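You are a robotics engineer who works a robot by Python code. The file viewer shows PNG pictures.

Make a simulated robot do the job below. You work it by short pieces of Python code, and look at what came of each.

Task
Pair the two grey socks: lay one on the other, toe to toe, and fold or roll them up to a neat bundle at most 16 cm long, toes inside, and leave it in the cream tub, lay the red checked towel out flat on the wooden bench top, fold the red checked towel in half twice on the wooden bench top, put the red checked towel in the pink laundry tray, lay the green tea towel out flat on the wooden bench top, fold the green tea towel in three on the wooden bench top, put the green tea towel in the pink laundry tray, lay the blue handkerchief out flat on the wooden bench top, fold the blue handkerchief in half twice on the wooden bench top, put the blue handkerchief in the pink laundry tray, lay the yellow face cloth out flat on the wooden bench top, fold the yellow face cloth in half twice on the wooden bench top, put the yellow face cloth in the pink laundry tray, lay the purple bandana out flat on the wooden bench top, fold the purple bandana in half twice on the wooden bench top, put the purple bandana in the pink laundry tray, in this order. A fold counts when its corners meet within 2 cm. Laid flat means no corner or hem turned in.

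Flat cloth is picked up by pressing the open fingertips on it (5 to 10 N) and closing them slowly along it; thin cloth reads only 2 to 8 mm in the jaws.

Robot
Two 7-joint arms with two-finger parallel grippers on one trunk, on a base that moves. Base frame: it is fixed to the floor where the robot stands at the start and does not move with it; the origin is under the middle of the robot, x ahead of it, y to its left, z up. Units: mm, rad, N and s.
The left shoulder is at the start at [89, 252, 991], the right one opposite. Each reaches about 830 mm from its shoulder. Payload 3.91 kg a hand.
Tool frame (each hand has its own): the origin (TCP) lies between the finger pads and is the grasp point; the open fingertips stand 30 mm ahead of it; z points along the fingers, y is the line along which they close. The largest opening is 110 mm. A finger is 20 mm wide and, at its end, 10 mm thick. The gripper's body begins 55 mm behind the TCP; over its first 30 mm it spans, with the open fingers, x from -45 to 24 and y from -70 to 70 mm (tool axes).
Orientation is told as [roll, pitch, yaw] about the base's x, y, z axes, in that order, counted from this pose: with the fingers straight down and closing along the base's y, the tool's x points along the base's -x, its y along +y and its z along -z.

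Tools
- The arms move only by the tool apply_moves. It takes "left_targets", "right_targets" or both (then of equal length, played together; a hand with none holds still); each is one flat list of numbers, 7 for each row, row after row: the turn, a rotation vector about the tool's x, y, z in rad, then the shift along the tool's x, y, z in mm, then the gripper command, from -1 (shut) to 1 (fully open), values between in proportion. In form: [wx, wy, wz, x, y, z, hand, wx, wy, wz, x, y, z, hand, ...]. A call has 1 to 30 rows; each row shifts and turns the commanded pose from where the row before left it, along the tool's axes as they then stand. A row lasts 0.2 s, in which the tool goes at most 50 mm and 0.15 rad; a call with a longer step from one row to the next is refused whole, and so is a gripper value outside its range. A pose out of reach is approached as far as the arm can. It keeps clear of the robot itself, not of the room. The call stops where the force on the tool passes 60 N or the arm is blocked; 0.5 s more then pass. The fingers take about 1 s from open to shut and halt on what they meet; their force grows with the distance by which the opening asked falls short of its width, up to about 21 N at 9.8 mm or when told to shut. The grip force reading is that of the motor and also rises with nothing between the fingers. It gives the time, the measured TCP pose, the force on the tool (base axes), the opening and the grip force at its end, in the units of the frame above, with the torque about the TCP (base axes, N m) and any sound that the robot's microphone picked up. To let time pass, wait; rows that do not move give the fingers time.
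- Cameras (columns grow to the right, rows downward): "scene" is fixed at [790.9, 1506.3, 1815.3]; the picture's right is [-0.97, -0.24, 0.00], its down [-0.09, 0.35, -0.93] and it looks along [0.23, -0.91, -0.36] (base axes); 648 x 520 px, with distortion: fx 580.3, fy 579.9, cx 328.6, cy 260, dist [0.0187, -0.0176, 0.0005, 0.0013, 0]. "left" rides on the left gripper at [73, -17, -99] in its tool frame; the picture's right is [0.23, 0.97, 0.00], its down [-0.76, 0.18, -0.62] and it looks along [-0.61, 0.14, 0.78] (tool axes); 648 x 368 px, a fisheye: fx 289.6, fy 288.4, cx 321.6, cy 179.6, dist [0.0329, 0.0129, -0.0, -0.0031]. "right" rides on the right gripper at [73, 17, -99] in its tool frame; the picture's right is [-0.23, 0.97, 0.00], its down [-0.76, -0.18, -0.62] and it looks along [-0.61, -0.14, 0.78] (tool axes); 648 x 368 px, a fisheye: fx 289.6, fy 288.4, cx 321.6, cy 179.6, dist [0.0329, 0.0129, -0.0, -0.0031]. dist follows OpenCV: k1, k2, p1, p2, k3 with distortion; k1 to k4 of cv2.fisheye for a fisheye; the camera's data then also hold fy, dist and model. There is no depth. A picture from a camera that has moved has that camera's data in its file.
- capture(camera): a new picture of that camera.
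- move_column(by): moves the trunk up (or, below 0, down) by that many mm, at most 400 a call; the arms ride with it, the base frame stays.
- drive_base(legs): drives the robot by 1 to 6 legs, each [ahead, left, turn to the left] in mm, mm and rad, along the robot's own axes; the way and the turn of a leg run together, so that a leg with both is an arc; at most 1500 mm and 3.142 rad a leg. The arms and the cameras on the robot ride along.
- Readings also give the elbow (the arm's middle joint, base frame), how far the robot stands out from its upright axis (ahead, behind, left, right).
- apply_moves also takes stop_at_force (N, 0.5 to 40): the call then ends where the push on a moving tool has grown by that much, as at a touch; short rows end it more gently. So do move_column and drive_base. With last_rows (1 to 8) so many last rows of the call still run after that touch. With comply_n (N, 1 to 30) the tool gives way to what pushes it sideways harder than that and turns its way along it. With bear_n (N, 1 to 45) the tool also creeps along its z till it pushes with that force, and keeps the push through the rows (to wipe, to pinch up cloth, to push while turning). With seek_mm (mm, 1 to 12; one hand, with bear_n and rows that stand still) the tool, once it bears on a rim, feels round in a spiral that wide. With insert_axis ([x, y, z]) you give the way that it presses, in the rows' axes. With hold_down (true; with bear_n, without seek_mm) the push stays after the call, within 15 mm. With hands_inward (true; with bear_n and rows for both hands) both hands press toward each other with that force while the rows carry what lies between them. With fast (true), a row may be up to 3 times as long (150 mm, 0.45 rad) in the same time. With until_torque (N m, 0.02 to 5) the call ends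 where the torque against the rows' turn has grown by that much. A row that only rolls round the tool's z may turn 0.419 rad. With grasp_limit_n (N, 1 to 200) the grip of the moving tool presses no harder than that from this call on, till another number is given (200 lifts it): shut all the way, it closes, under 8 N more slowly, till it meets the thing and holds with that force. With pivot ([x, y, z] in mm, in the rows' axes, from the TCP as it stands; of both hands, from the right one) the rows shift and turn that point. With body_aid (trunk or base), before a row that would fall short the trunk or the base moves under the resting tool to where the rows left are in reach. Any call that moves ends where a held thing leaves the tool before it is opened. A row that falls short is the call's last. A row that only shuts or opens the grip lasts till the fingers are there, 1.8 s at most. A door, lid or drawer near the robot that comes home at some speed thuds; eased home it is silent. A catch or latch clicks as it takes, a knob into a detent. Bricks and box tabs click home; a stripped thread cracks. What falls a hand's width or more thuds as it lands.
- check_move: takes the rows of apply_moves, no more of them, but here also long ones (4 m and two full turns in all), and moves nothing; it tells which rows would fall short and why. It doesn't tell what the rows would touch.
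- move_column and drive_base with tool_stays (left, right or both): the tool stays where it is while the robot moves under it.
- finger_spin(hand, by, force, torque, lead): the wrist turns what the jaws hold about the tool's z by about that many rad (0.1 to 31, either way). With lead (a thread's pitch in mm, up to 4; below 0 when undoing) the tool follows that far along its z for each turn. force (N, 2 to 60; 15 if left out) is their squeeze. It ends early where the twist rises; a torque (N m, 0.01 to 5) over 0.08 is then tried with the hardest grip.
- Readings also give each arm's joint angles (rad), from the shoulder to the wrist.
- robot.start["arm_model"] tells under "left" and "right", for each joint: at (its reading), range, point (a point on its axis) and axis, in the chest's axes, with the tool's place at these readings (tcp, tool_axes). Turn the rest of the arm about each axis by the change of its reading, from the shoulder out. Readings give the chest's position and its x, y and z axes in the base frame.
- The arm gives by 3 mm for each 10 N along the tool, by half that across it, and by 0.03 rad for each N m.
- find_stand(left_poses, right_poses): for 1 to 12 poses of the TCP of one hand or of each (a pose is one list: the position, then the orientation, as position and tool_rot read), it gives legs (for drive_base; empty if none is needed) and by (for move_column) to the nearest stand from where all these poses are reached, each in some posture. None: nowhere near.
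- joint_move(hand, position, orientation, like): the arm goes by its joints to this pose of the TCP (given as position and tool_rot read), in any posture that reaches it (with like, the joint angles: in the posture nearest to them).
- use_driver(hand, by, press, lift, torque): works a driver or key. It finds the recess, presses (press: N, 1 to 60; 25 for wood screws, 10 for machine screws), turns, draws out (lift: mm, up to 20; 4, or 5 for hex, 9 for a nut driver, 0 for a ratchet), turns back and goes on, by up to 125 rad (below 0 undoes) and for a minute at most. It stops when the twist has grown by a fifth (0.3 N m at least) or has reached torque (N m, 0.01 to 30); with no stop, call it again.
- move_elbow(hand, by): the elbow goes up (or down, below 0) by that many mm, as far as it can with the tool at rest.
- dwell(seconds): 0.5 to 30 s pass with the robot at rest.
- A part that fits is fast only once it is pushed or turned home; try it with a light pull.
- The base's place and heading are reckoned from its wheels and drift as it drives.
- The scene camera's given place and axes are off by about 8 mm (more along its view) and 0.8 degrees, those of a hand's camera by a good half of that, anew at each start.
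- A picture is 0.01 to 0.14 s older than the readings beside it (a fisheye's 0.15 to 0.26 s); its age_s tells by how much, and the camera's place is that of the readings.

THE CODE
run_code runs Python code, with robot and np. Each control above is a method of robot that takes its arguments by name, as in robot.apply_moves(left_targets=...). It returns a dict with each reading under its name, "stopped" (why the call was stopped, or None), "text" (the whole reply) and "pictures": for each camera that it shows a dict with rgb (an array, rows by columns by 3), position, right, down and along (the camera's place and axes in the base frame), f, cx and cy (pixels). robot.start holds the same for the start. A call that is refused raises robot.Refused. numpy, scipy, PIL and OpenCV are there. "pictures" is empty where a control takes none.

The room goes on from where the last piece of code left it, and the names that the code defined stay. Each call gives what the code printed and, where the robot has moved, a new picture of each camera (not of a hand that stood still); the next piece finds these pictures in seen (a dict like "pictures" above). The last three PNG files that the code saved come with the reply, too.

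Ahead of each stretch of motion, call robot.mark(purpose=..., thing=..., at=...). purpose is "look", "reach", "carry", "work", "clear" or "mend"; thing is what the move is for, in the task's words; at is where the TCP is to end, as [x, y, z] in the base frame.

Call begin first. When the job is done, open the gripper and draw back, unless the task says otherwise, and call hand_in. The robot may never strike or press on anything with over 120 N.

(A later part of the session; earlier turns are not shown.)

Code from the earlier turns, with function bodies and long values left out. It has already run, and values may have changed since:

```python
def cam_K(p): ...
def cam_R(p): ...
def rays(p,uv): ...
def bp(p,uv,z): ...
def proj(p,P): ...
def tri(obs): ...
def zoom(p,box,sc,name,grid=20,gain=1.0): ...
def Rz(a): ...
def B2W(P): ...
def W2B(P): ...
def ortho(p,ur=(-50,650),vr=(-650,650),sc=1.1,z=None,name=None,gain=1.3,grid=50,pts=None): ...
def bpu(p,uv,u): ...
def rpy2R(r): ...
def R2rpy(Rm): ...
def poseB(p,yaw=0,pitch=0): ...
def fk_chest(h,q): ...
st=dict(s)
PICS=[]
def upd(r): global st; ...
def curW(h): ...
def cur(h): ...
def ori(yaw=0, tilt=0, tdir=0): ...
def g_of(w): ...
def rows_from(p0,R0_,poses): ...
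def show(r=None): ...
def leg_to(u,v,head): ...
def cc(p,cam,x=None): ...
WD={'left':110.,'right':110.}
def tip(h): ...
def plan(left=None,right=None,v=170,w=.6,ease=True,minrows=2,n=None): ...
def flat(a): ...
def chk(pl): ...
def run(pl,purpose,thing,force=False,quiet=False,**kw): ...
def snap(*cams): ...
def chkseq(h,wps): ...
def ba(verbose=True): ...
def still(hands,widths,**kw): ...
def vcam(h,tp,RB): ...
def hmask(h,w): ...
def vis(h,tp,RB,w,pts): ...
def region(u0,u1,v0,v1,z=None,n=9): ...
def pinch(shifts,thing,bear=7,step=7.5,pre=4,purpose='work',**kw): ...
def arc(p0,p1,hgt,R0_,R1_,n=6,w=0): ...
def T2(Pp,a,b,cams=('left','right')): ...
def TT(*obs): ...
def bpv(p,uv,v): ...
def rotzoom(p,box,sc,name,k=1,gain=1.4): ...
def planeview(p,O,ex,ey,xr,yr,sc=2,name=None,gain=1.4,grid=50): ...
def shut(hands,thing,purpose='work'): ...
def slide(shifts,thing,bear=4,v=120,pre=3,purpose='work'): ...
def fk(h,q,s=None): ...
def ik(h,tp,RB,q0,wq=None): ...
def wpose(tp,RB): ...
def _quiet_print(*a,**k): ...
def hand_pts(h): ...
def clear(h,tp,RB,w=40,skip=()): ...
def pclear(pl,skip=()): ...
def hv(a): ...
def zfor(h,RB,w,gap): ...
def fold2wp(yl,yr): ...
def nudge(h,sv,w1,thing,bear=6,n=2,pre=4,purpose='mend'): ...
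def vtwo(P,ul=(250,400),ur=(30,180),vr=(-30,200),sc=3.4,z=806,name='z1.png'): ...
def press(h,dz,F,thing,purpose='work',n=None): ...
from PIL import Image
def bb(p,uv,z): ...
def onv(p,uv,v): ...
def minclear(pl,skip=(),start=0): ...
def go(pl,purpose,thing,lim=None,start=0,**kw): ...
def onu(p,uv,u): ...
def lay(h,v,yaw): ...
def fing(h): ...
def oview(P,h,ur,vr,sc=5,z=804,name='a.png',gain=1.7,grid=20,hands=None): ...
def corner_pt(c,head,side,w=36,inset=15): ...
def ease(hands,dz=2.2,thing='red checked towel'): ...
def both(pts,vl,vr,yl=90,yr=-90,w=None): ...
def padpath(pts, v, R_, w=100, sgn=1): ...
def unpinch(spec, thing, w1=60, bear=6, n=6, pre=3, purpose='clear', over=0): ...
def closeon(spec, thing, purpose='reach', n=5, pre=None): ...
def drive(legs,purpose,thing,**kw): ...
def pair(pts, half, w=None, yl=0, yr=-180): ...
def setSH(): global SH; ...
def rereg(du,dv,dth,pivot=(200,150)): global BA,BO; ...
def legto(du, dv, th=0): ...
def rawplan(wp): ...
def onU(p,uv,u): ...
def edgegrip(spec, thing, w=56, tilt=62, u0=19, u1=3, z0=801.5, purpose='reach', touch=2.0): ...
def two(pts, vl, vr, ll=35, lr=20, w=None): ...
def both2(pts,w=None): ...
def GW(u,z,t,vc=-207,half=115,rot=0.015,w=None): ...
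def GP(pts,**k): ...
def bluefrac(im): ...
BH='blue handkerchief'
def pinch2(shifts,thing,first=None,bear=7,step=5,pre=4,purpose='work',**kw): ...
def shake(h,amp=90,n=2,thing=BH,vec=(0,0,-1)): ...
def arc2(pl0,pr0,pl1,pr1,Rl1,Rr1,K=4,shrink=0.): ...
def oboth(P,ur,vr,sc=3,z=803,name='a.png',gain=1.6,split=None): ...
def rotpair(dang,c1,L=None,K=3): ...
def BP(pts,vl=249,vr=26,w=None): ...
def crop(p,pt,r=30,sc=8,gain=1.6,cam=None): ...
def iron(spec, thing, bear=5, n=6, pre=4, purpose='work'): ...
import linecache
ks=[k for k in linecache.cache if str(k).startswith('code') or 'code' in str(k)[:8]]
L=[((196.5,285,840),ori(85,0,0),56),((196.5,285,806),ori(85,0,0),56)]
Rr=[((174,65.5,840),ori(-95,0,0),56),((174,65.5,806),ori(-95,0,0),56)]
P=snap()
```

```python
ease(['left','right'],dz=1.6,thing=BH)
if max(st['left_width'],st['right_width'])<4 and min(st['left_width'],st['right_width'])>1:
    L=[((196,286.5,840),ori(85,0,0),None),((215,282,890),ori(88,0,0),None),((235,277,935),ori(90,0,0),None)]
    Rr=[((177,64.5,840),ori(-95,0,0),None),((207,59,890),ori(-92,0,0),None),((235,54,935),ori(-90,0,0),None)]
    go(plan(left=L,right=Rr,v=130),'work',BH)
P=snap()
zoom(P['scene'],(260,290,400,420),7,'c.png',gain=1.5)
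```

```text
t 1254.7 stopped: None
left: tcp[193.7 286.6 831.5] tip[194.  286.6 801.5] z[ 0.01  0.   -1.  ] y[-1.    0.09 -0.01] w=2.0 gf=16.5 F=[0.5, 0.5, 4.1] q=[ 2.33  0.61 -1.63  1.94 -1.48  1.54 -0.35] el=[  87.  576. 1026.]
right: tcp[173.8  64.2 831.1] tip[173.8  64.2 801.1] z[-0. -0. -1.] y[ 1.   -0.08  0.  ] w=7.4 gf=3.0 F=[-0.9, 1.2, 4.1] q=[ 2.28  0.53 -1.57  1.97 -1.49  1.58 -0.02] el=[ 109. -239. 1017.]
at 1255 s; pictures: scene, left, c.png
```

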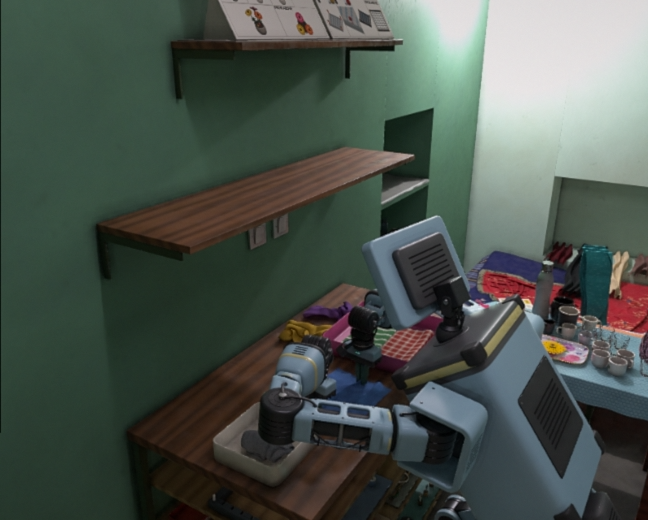

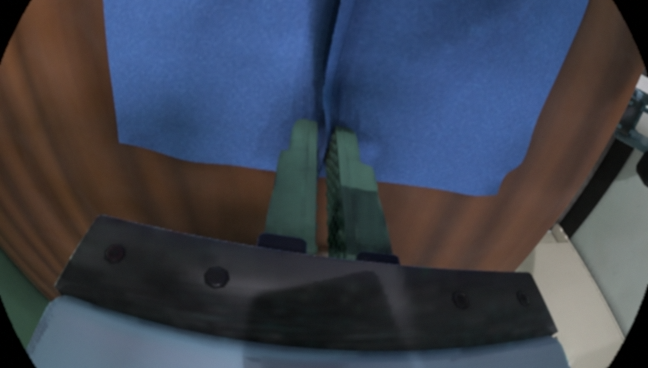

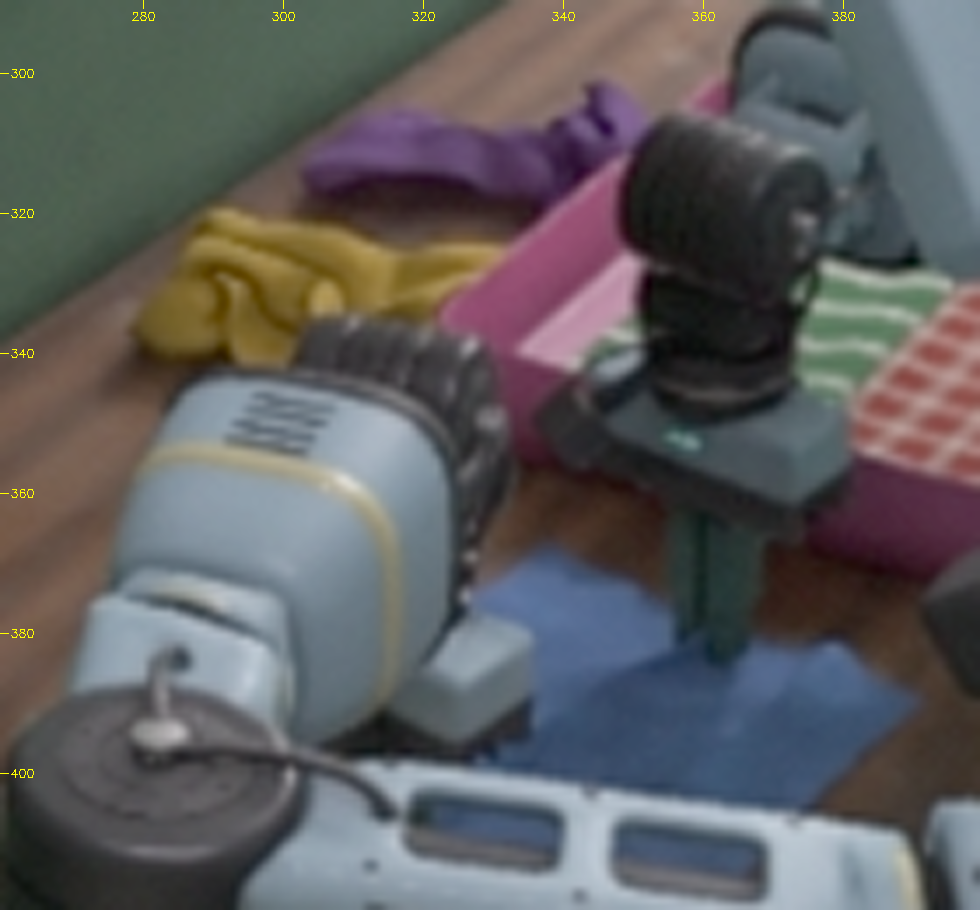

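```python
ease(['right'],dz=1.6,thing=BH)
if max(st['left_width'],st['right_width'])<4 and min(st['left_width'],st['right_width'])>1:
    L=[((196,286.5,840),ori(85,0,0),None),((215,282,890),ori(88,0,0),None),((235,277,935),ori(90,0,0),None)]
    Rr=[((177,64.5,840),ori(-95,0,0),None),((207,59,890),ori(-92,0,0),None),((235,54,935),ori(-90,0,0),None)]
    go(plan(left=L,right=Rr,v=130),'work',BH)
P=snap()
zoom(P['scene'],(260,290,400,420),7,'c.png',gain=1.5)
```

```text
t 1255.6 stopped: None
left: tcp[193.8 286.7 831.5] tip[194.1 286.7 801.5] z[ 0.01  0.   -1.  ] y[-1.    0.09 -0.01] w=2.0 gf=16.6 F=[1.0, 0.0, 4.3] q=[ 2.33  0.61 -1.63  1.94 -1.48  1.54 -0.35] el=[  87.  576. 1026.]
right: tcp[173.8  64.8 831.2] tip[173.8  64.6 801.2] z[-0. -0. -1.] y[ 1.   -0.08 -0.  ] w=2.3 gf=16.3 F=[0.5, -0.1, 3.0] q=[ 2.28  0.52 -1.57  1.97 -1.49  1.58 -0.02] el=[ 112. -235. 1013.]
{'l.reach': 481, 'l.ftip': 7.3, 'l.tub': 27, 'r.reach': 484, 'r.ftip': 7.1}
rows 8
t 1257.8 stopped: None
left: tcp[235.8 274.5 962. ] tip[235.7 274.5 932. ] z[-0.  0. -1.] y[-1. -0.  0.] w=2.0 gf=16.7 F=[-0.7, -1.2, 0.8] q=[ 2.5   0.49 -1.51  1.63 -1.29  1.76 -0.41] el=[  93.  538. 1088.]
right: tcp[235.3  52.7 965.4] tip[235.3  52.5 935.4] z[-0.   -0.01 -1.  ] y[ 1. -0.  0.] w=2.3 gf=16.4 F=[0.0, -0.1, -0.3] q=[ 2.45  0.46 -1.43  1.63 -1.32  1.81 -0.33] el=[ 109. -217. 1078.]
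at 1258 s; pictures: scene, right, left, c.png
```

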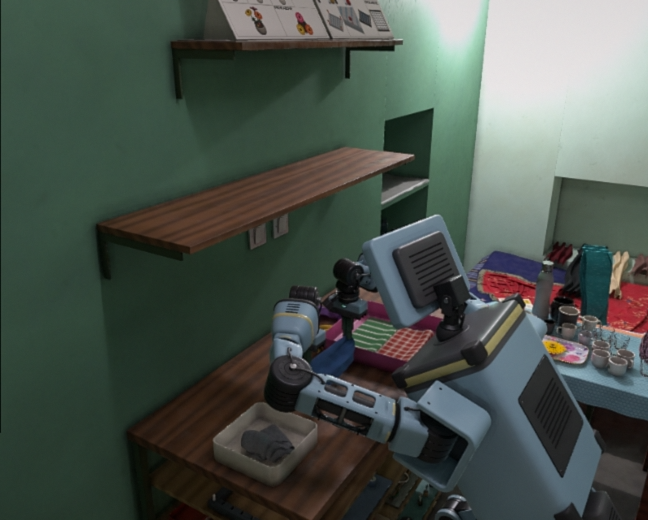

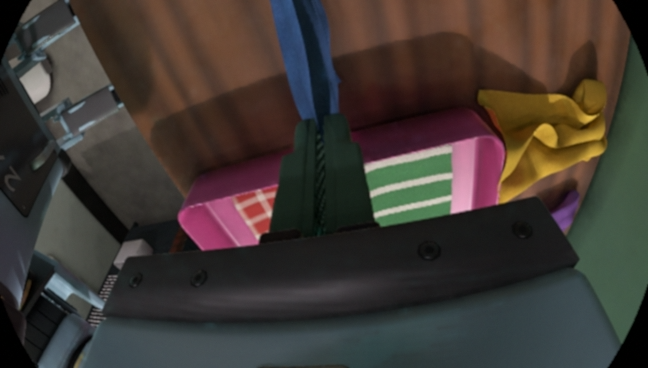

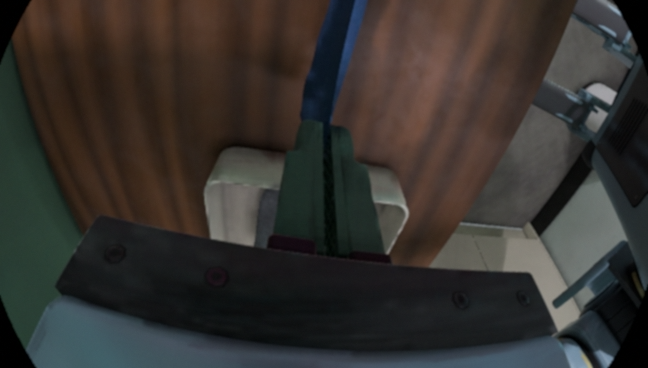

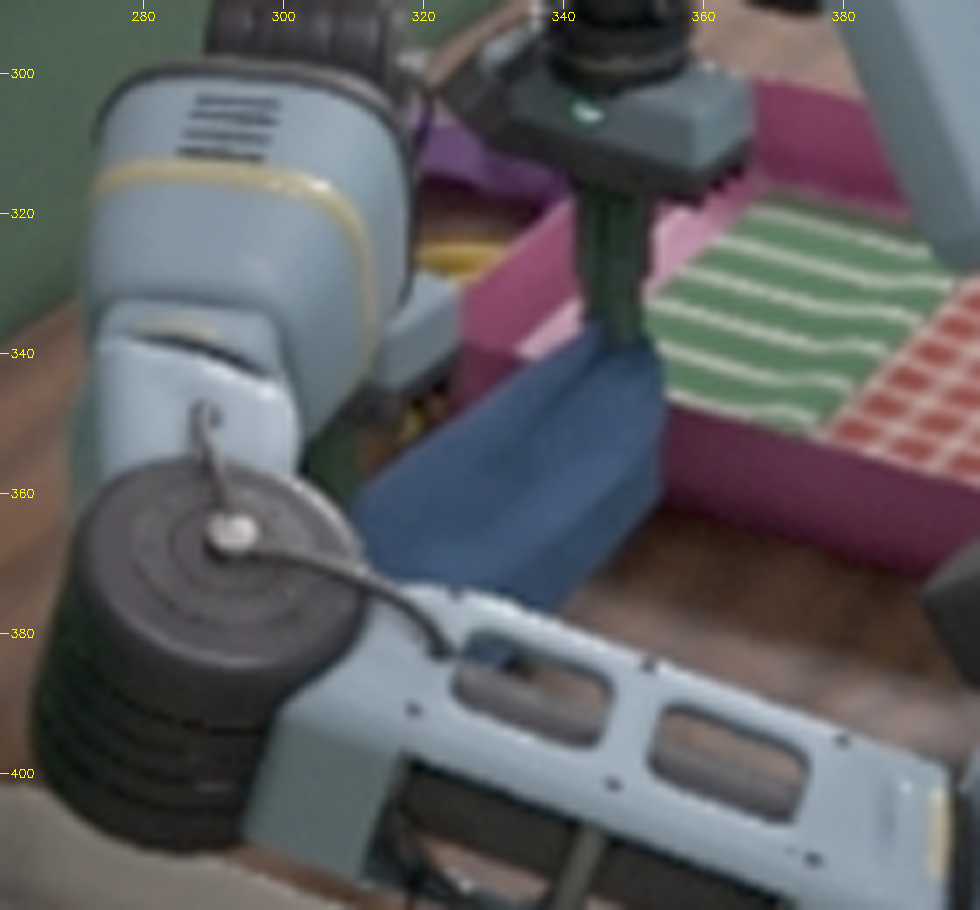

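```python
pl=rawplan(both([(233,926,3),(230,919,6),(183,907,13),(148,881,20),(128,850,27),(120,825,32),(117,814,34)],275.5,53.5))
print(chk(pl))
go(pl,'work',BH,fast=True)
P=snap()
oboth(P,(40,300),(0,330),sc=3,z=803,name='a.png')
```

```text
left hand would fall short: row 6, 7 (row 6: joint 4 at its end (1 is at the shoulder); short by 16.0 mm and 0.052 rad; the last pose is in reach with the trunk moved by 100.0 mm; with body_aid the robot looks for a place from which the rows are in reach)
right hand would fall short: row 6, 7 (row 6: joint 4 at its end (1 is at the shoulder); short by 6.0 mm and 0.017 rad; the last pose is in reach with the trunk moved by 100.0 mm; with body_aid the robot looks for a place from which the rows are in reach)
{'l.reach': 466, 'l.bench': 44, 'l.ftip': 7.4, 'l.tub': 55, 'r.bench': 44, 'r.trayN': 55, 'r.reach': 469, 'r.ftip': 7.4, 'r.trayL': 45}
CHECK: left hand would fall short: row 6, 7 (row 6: joint 4 at its end (1 is at the shoulder); short by 16.0 mm and 0.052 rad; the last pose is in reach with the trunk moved by 100.0 mm; with body_aid the robot looks for a place from which the rows are in reach)
right hand would fall short: row 6, 7 (row 6: joint 4 at its end (1 is at the shoulder); short by 6.0 mm and 0.017 rad; the last pose is in reach with the trunk moved by 100.0 mm; with body_aid the robot looks for a place from which the rows are in reach)
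Traceback (most recent call last):
  File "code501", line 3, in <module>
    go(pl,'work',BH,fast=True)
    ~~^^^^^^^^^^^^^^^^^^^^^^^^
  File "code257", line 15, in go
    return run(pl,purpose,thing,**kw)
  File "code15", line 45, in run
    if not force: raise RuntimeError('not in reach')
                  ^^^^^^^^^^^^^^^^^^^^^^^^^^^^^^^^^^
RuntimeError: not in reach
at 1259 s; pictures: scene
```

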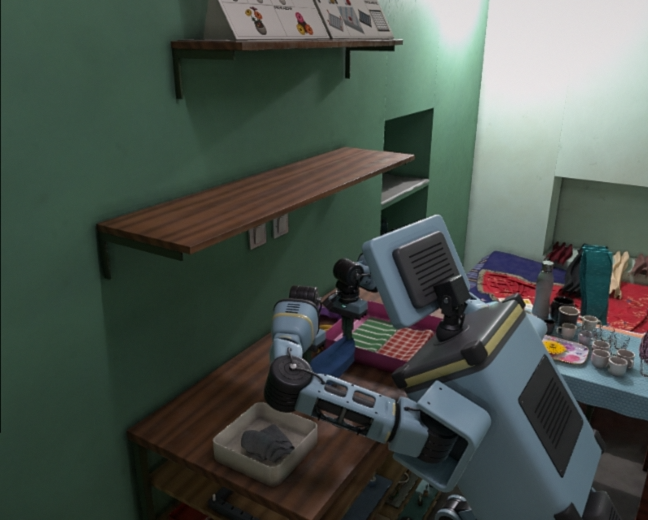

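```python
pl=rawplan(both([(250,927,3),(264,920,6),(266,918,7),(218,907,13),(183,881,19),(163,850,25),(155,825,29),(152,813,31)],275.5,53.5))
go(pl,'work',BH,fast=True)
P=snap()
oboth(P,(60,320),(0,330),sc=3,z=803,name='a.png')
```

```text
{'l.reach': 482, 'l.bench': 49, 'l.ftip': 6.8, 'l.tub': 39, 'r.bench': 49, 'r.trayN': 55, 'r.reach': 484, 'r.ftip': 6.8, 'r.trayL': 44}
rows 8
t 1261.1 stopped: None
left: tcp[135.7 276.2 840.9] tip[151.1 276.2 815.2] z[ 0.52 -0.   -0.86] y[-0.86 -0.   -0.51] w=2.0 gf=17.2 F=[0.4, -0.2, 0.4] q=[ 2.4   0.63 -1.73  2.46 -2.02  1.56  0.28] el=[  81.  580. 1047.]
right: tcp[136.3  54.9 839. ] tip[151.8  55.2 813.3] z[ 0.51  0.01 -0.86] y[0.86 0.   0.51] w=2.3 gf=16.5 F=[0.5, 1.0, -0.2] q=[ 2.34  0.56 -1.67  2.44 -2.03  1.63  0.32] el=[ 106. -248. 1030.]
at 1261 s; pictures: scene, right, left, a.png
```

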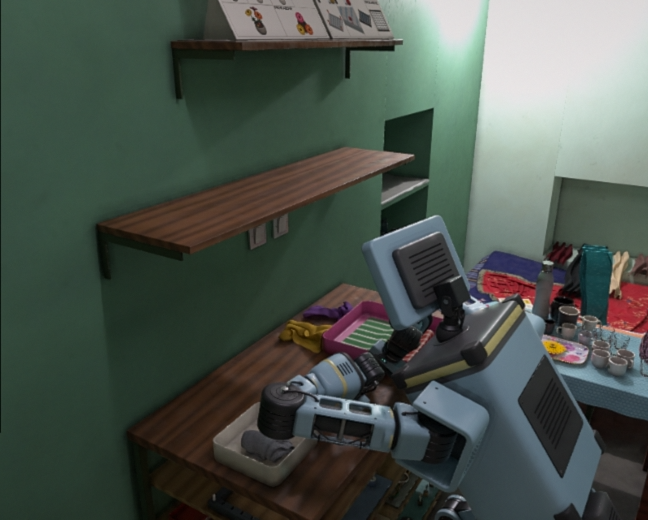

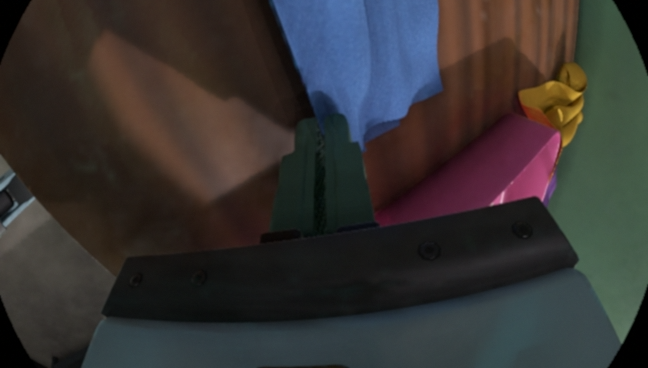

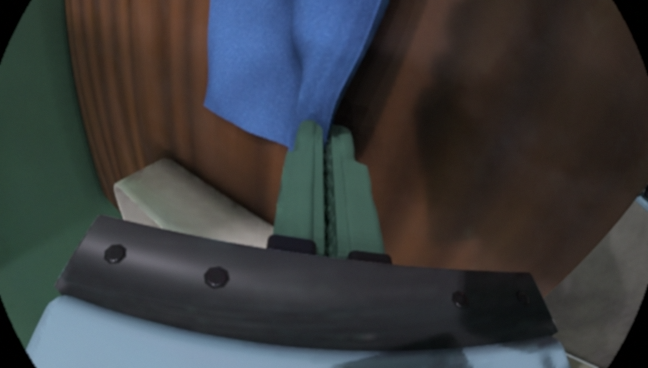

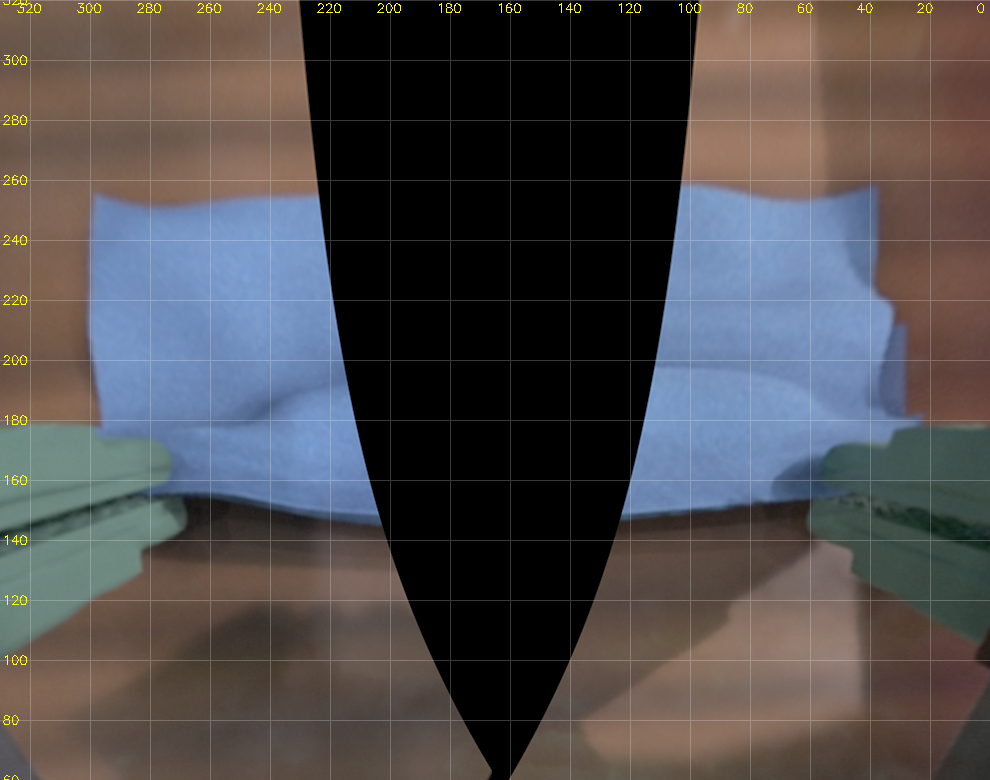

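```python
zoom(P['right'],(300,40,480,180),6,'a.png',gain=1.6)
zoom(P['left'],(180,20,360,170),6,'b.png',gain=1.6)
zoom(PICS[-2][0]['right'],(250,0,380,140),7,'c.png',gain=1.8)
```

```text
at 1261 s; pictures: a.png, b.png, c.png
```

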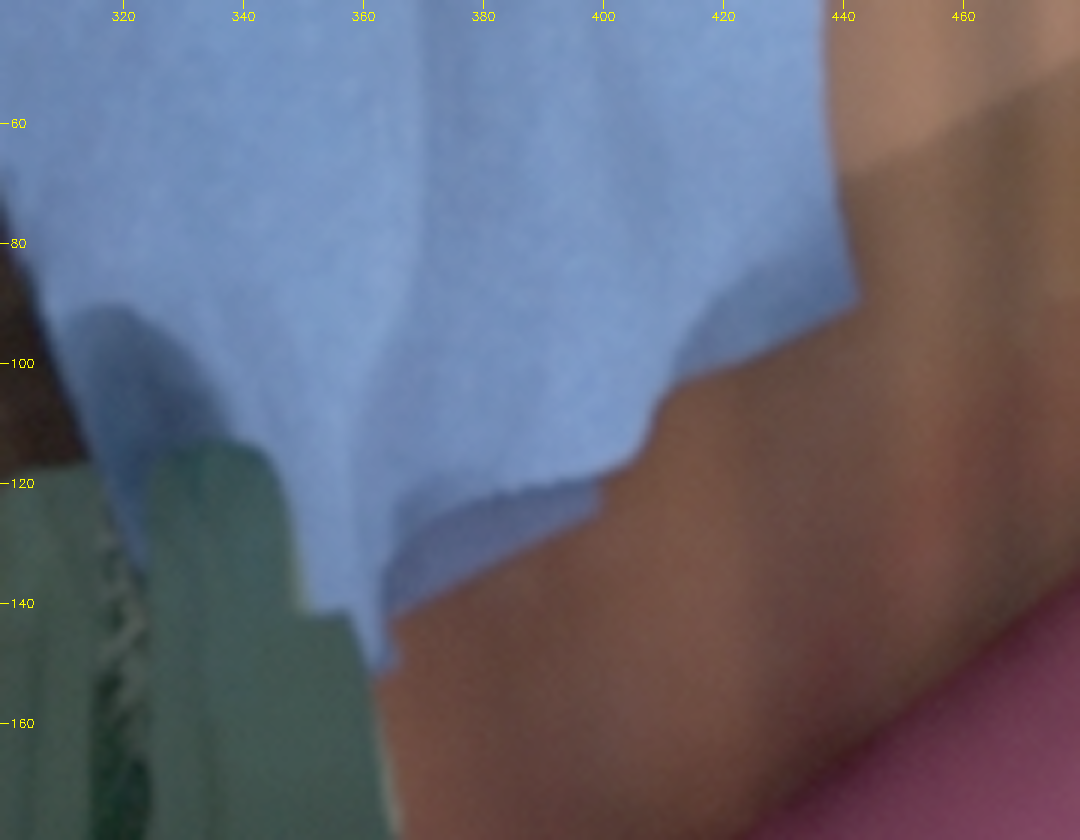

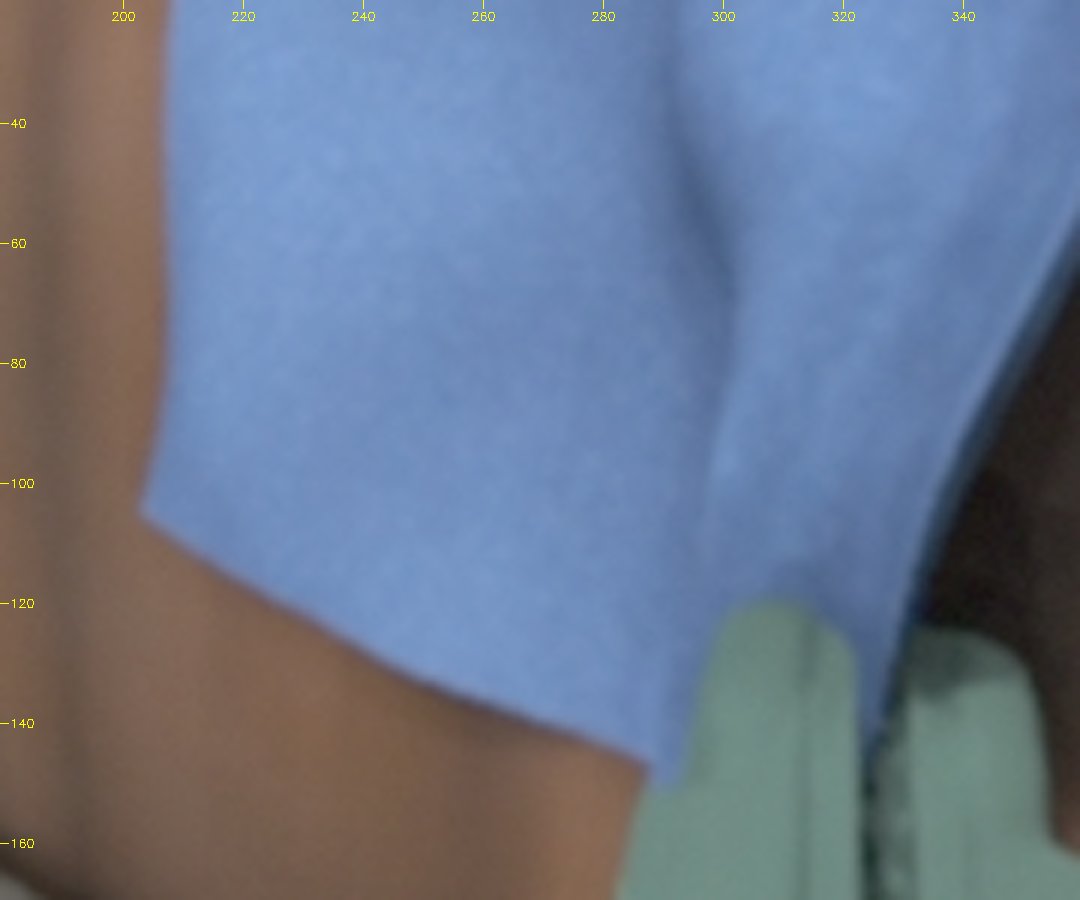

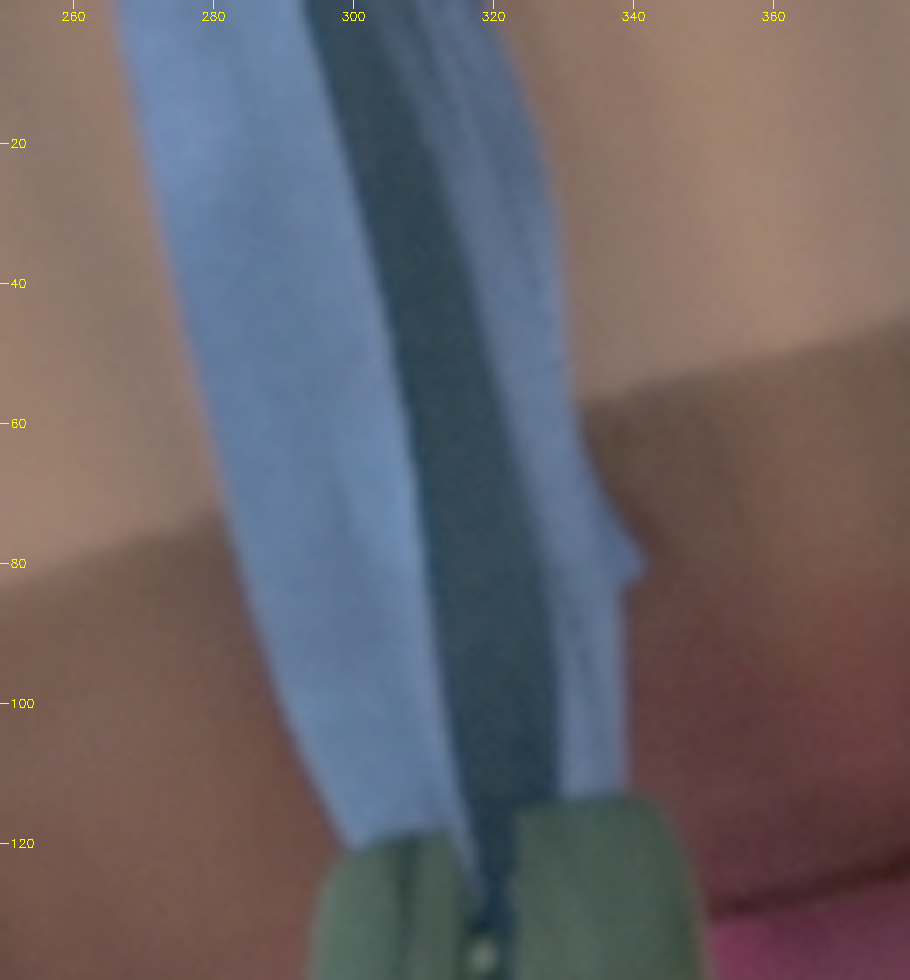

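```python
pl=plan(**both([(175,850,24),(240,905,12),(320,935,5),(372,936,3)],276.5,52.5),v=200)
go(pl,'mend',BH)
P=snap()
zoom(P['scene'],(250,280,370,400),8,'c.png',gain=1.5)
Image.fromarray(np.hstack([P['left']['rgb'][:200,220:440],P['right']['rgb'][:200,220:440]])).resize((1320,600),Image.BICUBIC).save('a.png')
```

```text
{'l.reach': 597, 'l.ftip': 17.7, 'l.tub': 43, 'r.reach': 598, 'r.ftip': 16.4, 'r.trayN': 56, 'r.trayL': 45}
rows 9
t 1263.3 stopped: None
left: tcp[371.9 275.3 964.8] tip[373.4 275.2 934.8] z[ 0.05 -0.   -1.  ] y[-1.    0.   -0.05] w=2.0 gf=16.7 F=[0.7, 0.3, -0.9] q=[ 2.48  0.22 -1.57  0.93 -1.42  1.74 -0.87] el=[ 119.  453. 1084.]
right: tcp[372.2  52.4 963.9] tip[373.8  52.4 933.9] z[ 0.05  0.   -1.  ] y[1.   0.   0.05] w=2.3 gf=16.2 F=[0.4, 0.0, 0.0] q=[ 2.45  0.21 -1.5   0.95 -1.48  1.77 -0.8 ] el=[ 131. -135. 1077.]
at 1264 s; pictures: scene, right, left, c.png, a.png
```

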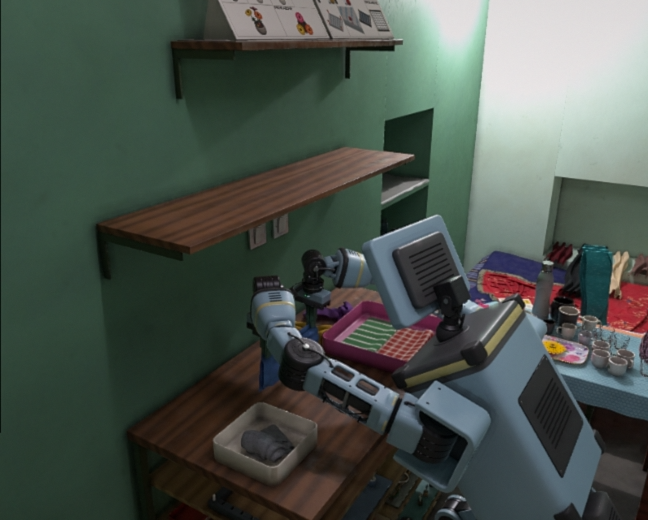

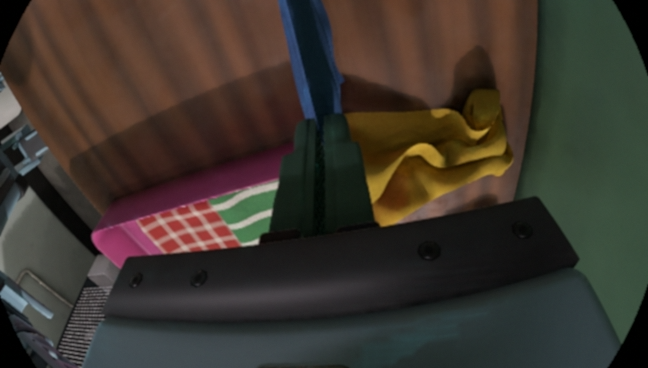

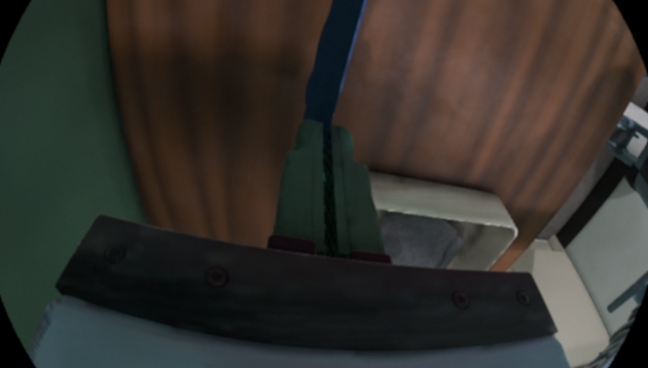

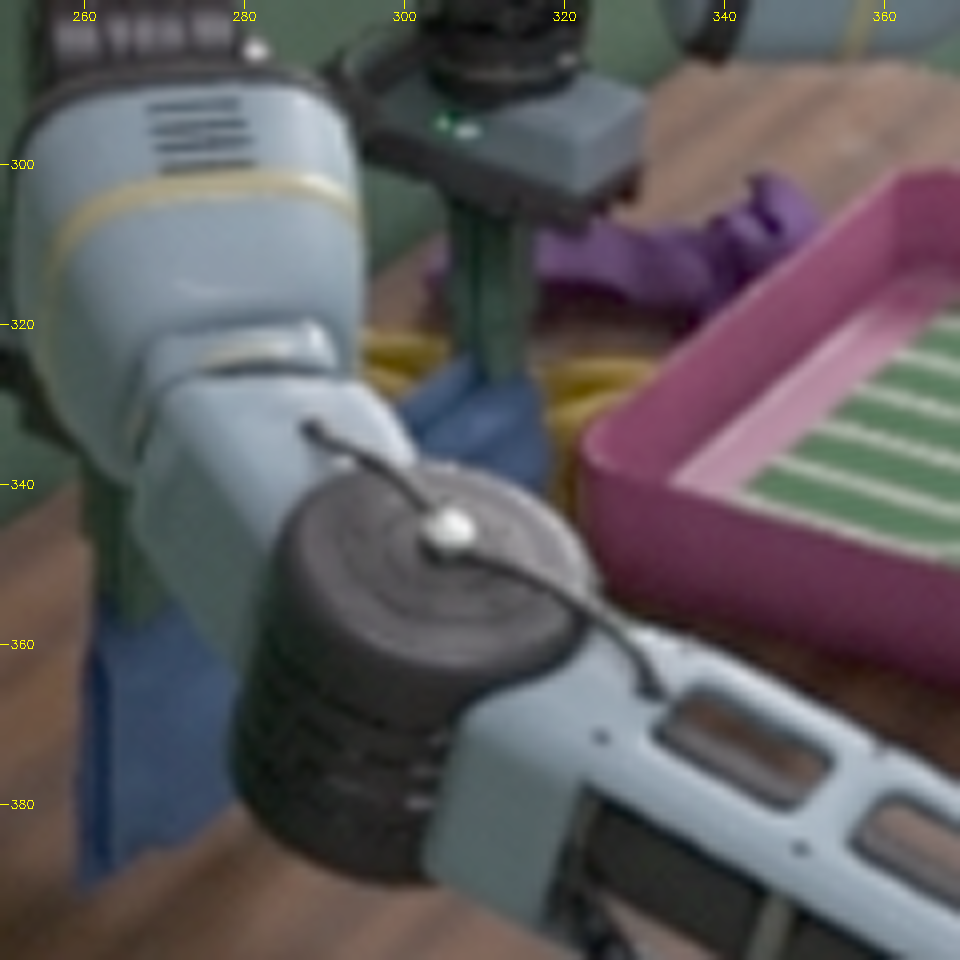

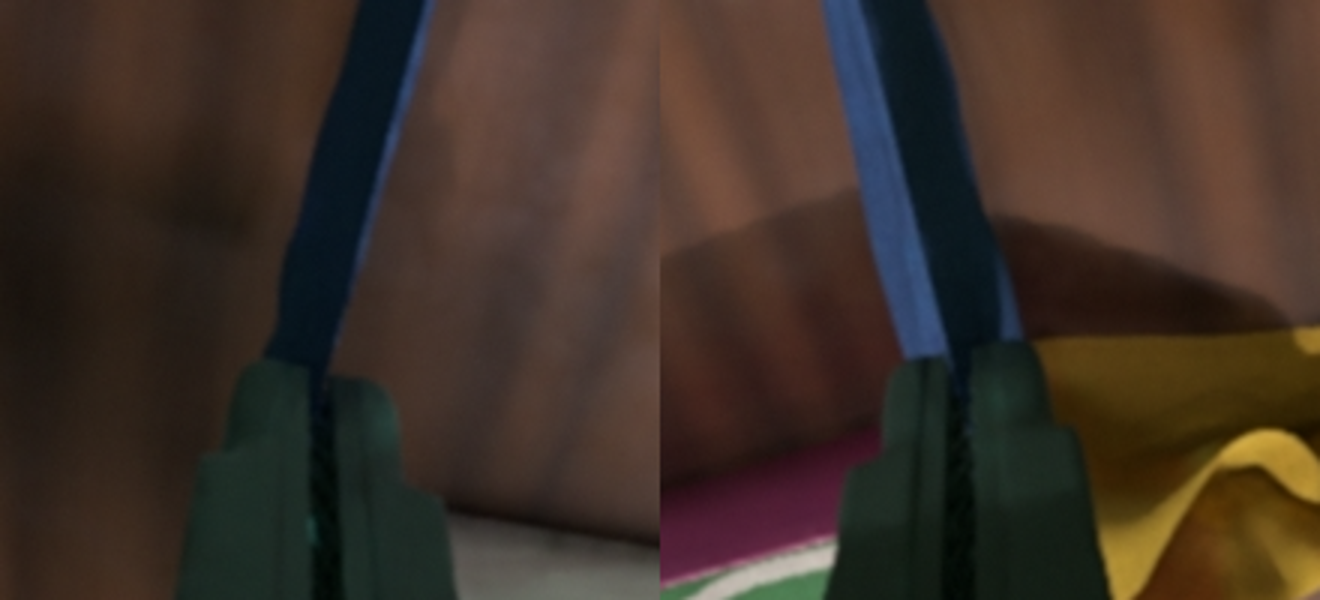

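```python
pl=rawplan(both([(378,928,4),(381,923,5),(381,922,5),(275,903,11),(200,868,18),(162,836,25),(148,814,30),(147,813,30)],276.5,52.5))
go(pl,'work',BH,fast=True)
P=snap()
oboth(P,(60,320),(0,330),sc=3,z=803,name='a.png')
```

```text
{'l.reach': 597, 'l.bench': 51, 'l.ftip': 7.0, 'l.tub': 39, 'r.bench': 51, 'r.trayN': 54, 'r.reach': 598, 'r.ftip': 7.0, 'r.trayL': 43}
rows 8
t 1267.6 stopped: None
left: tcp[130.8 273.9 835.9] tip[145.8 273.9 809.9] z[ 0.5   0.   -0.87] y[-0.87 -0.   -0.5 ] w=2.0 gf=16.9 F=[0.5, -0.1, 0.6] q=[ 2.41  0.62 -1.75  2.47 -2.01  1.55  0.3 ] el=[  77.  575. 1048.]
right: tcp[131.   51.9 839.3] tip[145.8  51.9 813.2] z[ 0.5  -0.   -0.87] y[ 0.87 -0.    0.5 ] w=2.3 gf=16.3 F=[-0.3, -0.4, -0.8] q=[ 2.35  0.56 -1.67  2.44 -1.99  1.63  0.34] el=[ 106. -246. 1034.]
at 1268 s; pictures: scene, right, left, a.png
```

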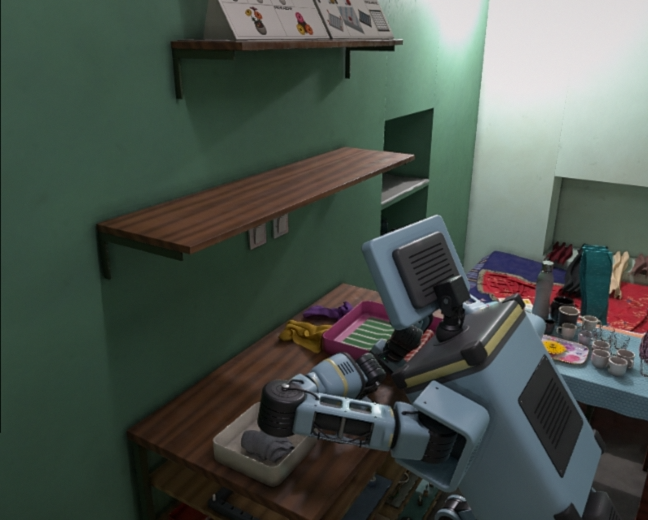

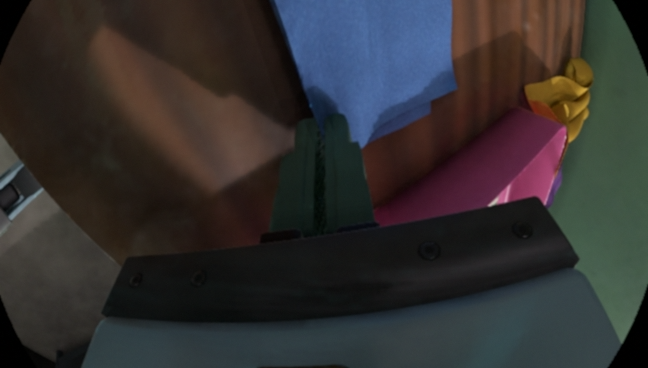

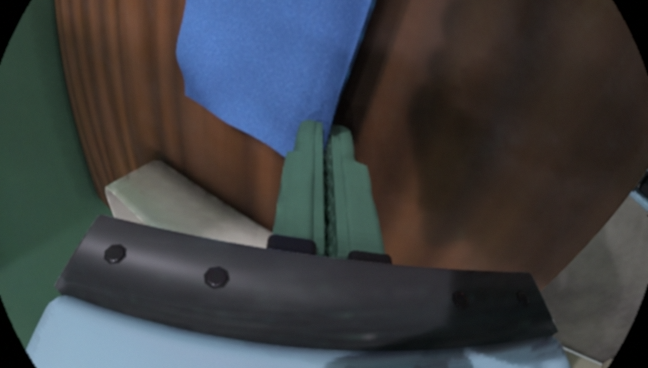

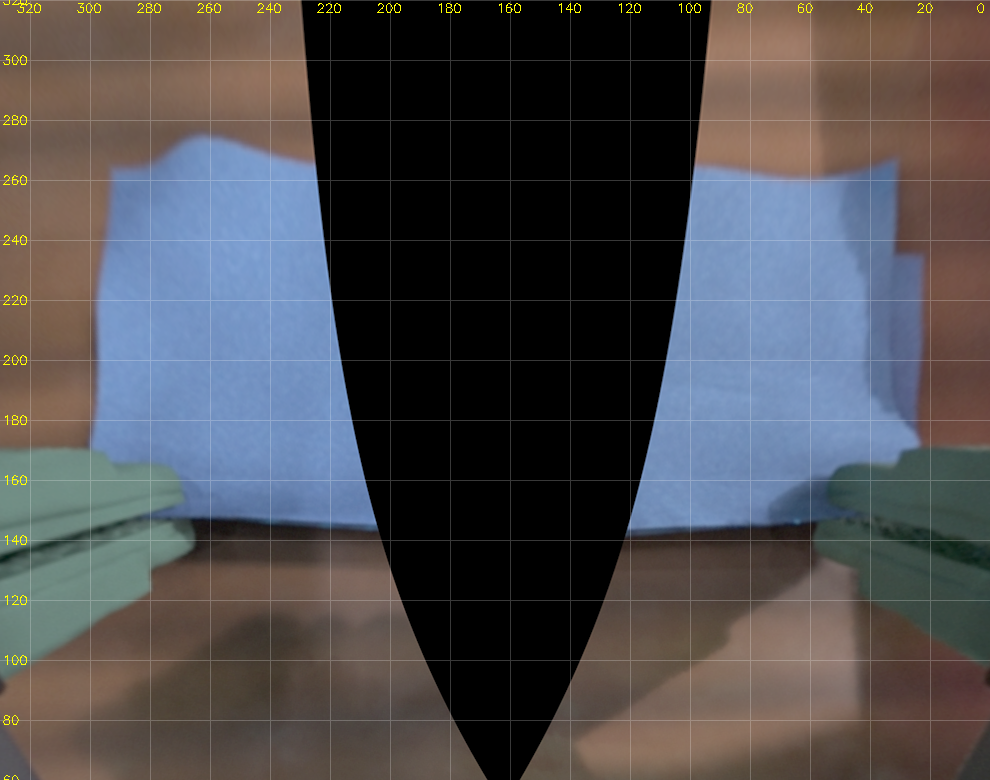

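```python
L=[((145,274,815),ori(90,28,0),18),((128,274,817),ori(90,22,0),24),((112,274,832),ori(90,14,0),24),((135,255,890),ori(90,0,0),10)]
Rr=[((145,52,816),ori(-90,28,0),18),((128,52,817),ori(-90,22,0),24),((112,52,832),ori(-90,14,0),24),((175,5,885),ori(-90,0,0),10)]
go(plan(left=L,right=Rr,v=110),'clear',BH)
P=snap()
oboth(P,(60,320),(0,330),sc=3,z=803,name='a.png')
```

```text
{'l.bench': 51, 'l.tub': 41, 'l.reach': 385, 'l.ftip': 4.6, 'r.bench': 54, 'r.trayN': 53, 'r.reach': 400, 'r.ftip': 6.5, 'r.trayL': 40}
rows 9
t 1269.9 stopped: None
left: tcp[135.5 256.8 920.9] tip[135.3 256.9 890.9] z[-0.01  0.   -1.  ] y[-1.    0.    0.01] w=9.9 gf=0.1 F=[-0.2, -0.1, 1.0] q=[ 2.51  0.56 -1.52  2.04 -1.24  1.64 -0.09] el=[  81.  559. 1084.]
right: tcp[173.4   6.9 917.3] tip[173.4   6.9 887.3] z[ 0.  0. -1.] y[ 1. -0.  0.] w=9.8 gf=0.0 F=[-0.5, 0.5, 0.1] q=[ 2.42  0.68 -1.47  2.   -1.32  1.71 -0.21] el=[  81. -281. 1056.]
at 1270 s; pictures: scene, right, left, a.png
```

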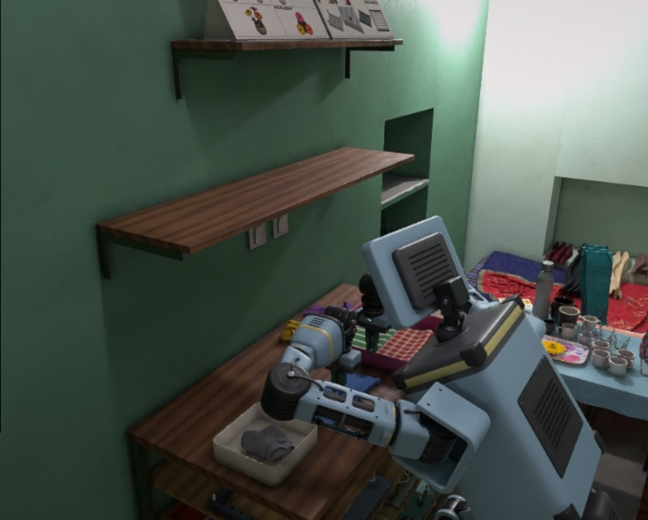

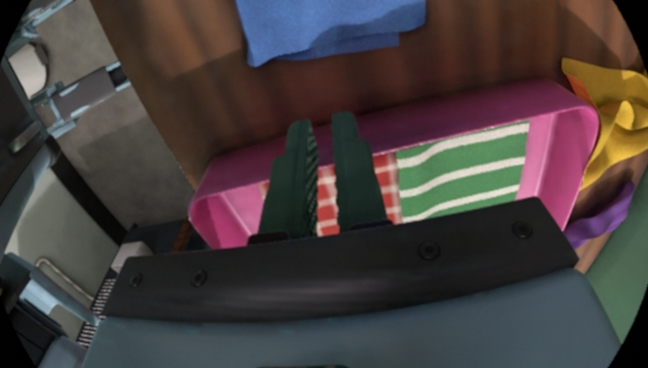

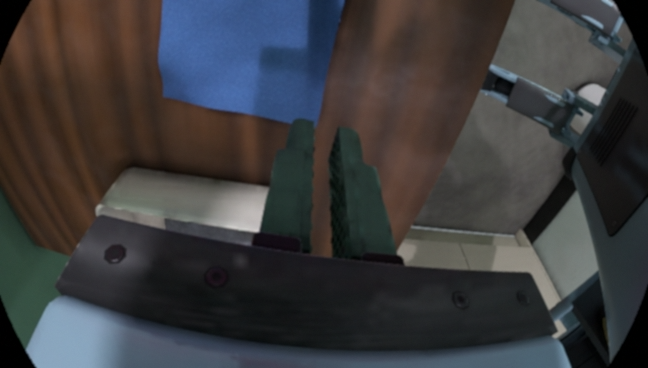

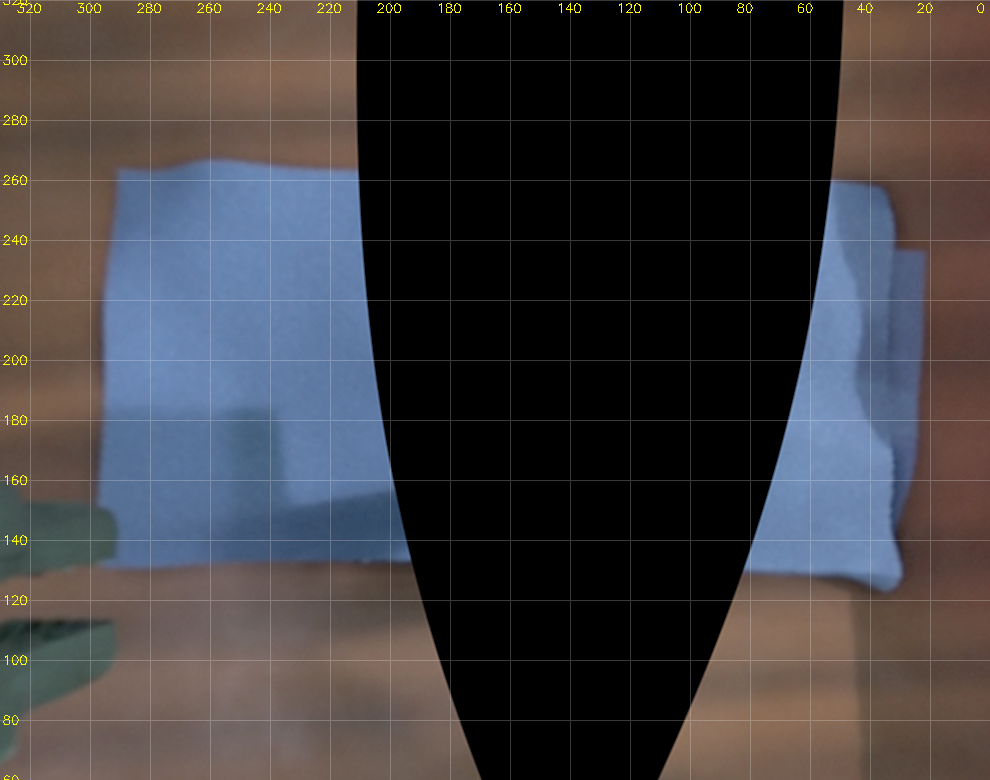

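```python
L=[((125,170,860),ori(40,6,0),2),((130,92,825),ori(0,10,0),2),((131,88,812),ori(0,10,0),2)]
Rr=[((205,15,865),ori(-140,6,180),2),((218,22,835),ori(-180,10,180),2),((218,23,815),ori(-180,10,180),2)]
pl=plan(left=L,right=Rr,v=150,w=.9);print(chk(pl),minclear(pl))
```

```text
every row is in reach {('left', 'reach'): 432, ('left', 'ftip'): 9.3, ('right', 'reach'): 470, ('right', 'ftip'): 12.3, ('right', 'trayL'): 36}
at 1270 s; pictures: scene
```

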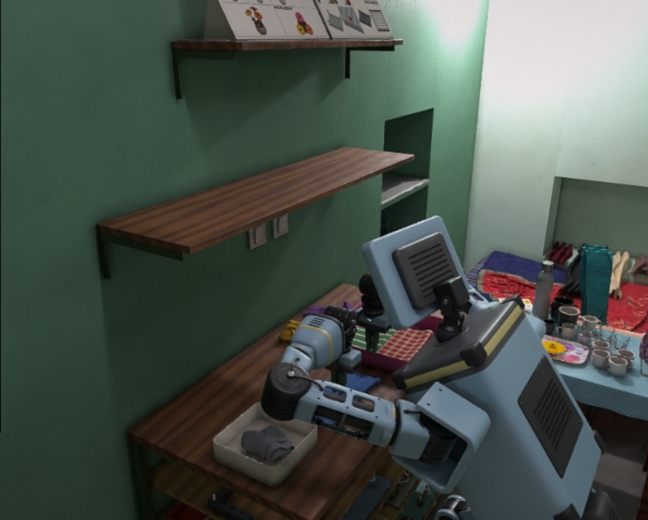

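```python
from scipy.spatial import cKDTree
def boxpts(lo,hi,d=12):
    g=[np.linspace(a,b,max(2,int(abs(b-a)/d)+1)) for a,b in zip(lo,hi)]
    X=np.array(np.meshgrid(*g)).reshape(3,-1).T;return X
def handcloud(h,w=20):
    s=-1 if h=='left' else 1
    A=[boxpts((-45,-70,-85),(24,70,-55)),boxpts((-45,-60,-115),(30,60,-85)),boxpts((45,s*17-45,-128),(95,s*17+45,-80)),boxpts((-10,-w/2-16,-55),(10,w/2+16,30))]
    t=np.linspace(0,2*np.pi,20)
    A.append(np.array([[48*np.cos(a),48*np.sin(a),z] for a in t for z in np.linspace(-240,-115,11)]))
    return np.vstack(A)
def gap(pl):
    o=[]
    for i in range(pl['N']):
        X={}
        for h in('left','right'):
            p,R_,w=(pl['path'][h][0][i],pl['path'][h][1][i],pl['path'][h][2][i]) if h in pl['path'] else (tip(h),cur(h)[1],WD[h])
            X[h]=p-30*R_[:,2]+handcloud(h,w)@R_.T
        o.append(round(cKDTree(X['left']).query(X['right'])[0].min()))
    return o
print(gap(pl))
```

```text
[54, 34, 31, 40, 40, 48, 43, 34, 15, 6, 14, 29, 29, 28]
at 1270 s; pictures: none, as the robot has not moved
```

```python
L=[((115,215,870),ori(30,6,0),2),((122,135,835),ori(0,12,0),2),((130,92,822),ori(0,12,0),2),((131,88,812),ori(0,12,0),2)]
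Rr=[((210,10,870),ori(-160,6,180),2),((220,20,845),ori(-180,12,180),2),((219,22,828),ori(-180,12,180),2),((218,23,815),ori(-180,12,180),2)]
pl=plan(left=L,right=Rr,v=150,w=.9);g=gap(pl);print(g)
if min(g)>22:
    go(pl,'mend',BH)
    P=snap()
    oview(P,'right',(110,280),(-30,110),sc=6,z=803,name='a.png',gain=2.0)
    oview(P,'left',(90,260),(0,140),sc=6,z=803,name='b.png',gain=2.0)
```

```text
[58, 49, 45, 69, 70, 78, 91, 96, 94, 86, 68, 37, 38, 45, 39, 36, 34]
{'l.reach': 426, 'l.ftip': 8.9, 'r.reach': 480, 'r.ftip': 11.9, 'r.trayL': 34}
rows 17
t 1273.6 stopped: None
left: tcp[126.8  88.9 843.3] tip[133.2  89.  814. ] z[ 0.21  0.   -0.98] y[0. 1. 0.] w=0.0 gf=16.7 F=[0.7, -0.4, 1.0] q=[ 2.35  0.04 -1.6   1.87 -1.64  1.56 -1.33] el=[ 131.  392. 1048.]
right: tcp[225.3  22.  841.8] tip[219.2  22.1 812.4] z[-0.21  0.   -0.98] y[ 0. -1. -0.] w=0.0 gf=14.6 F=[0.3, 0.3, -0.8] q=[ 2.35  0.55 -1.68  1.67 -1.26  1.61  1.13] el=[ 103. -246. 1039.]
at 1274 s; pictures: scene, right, left, a.png, b.png
```

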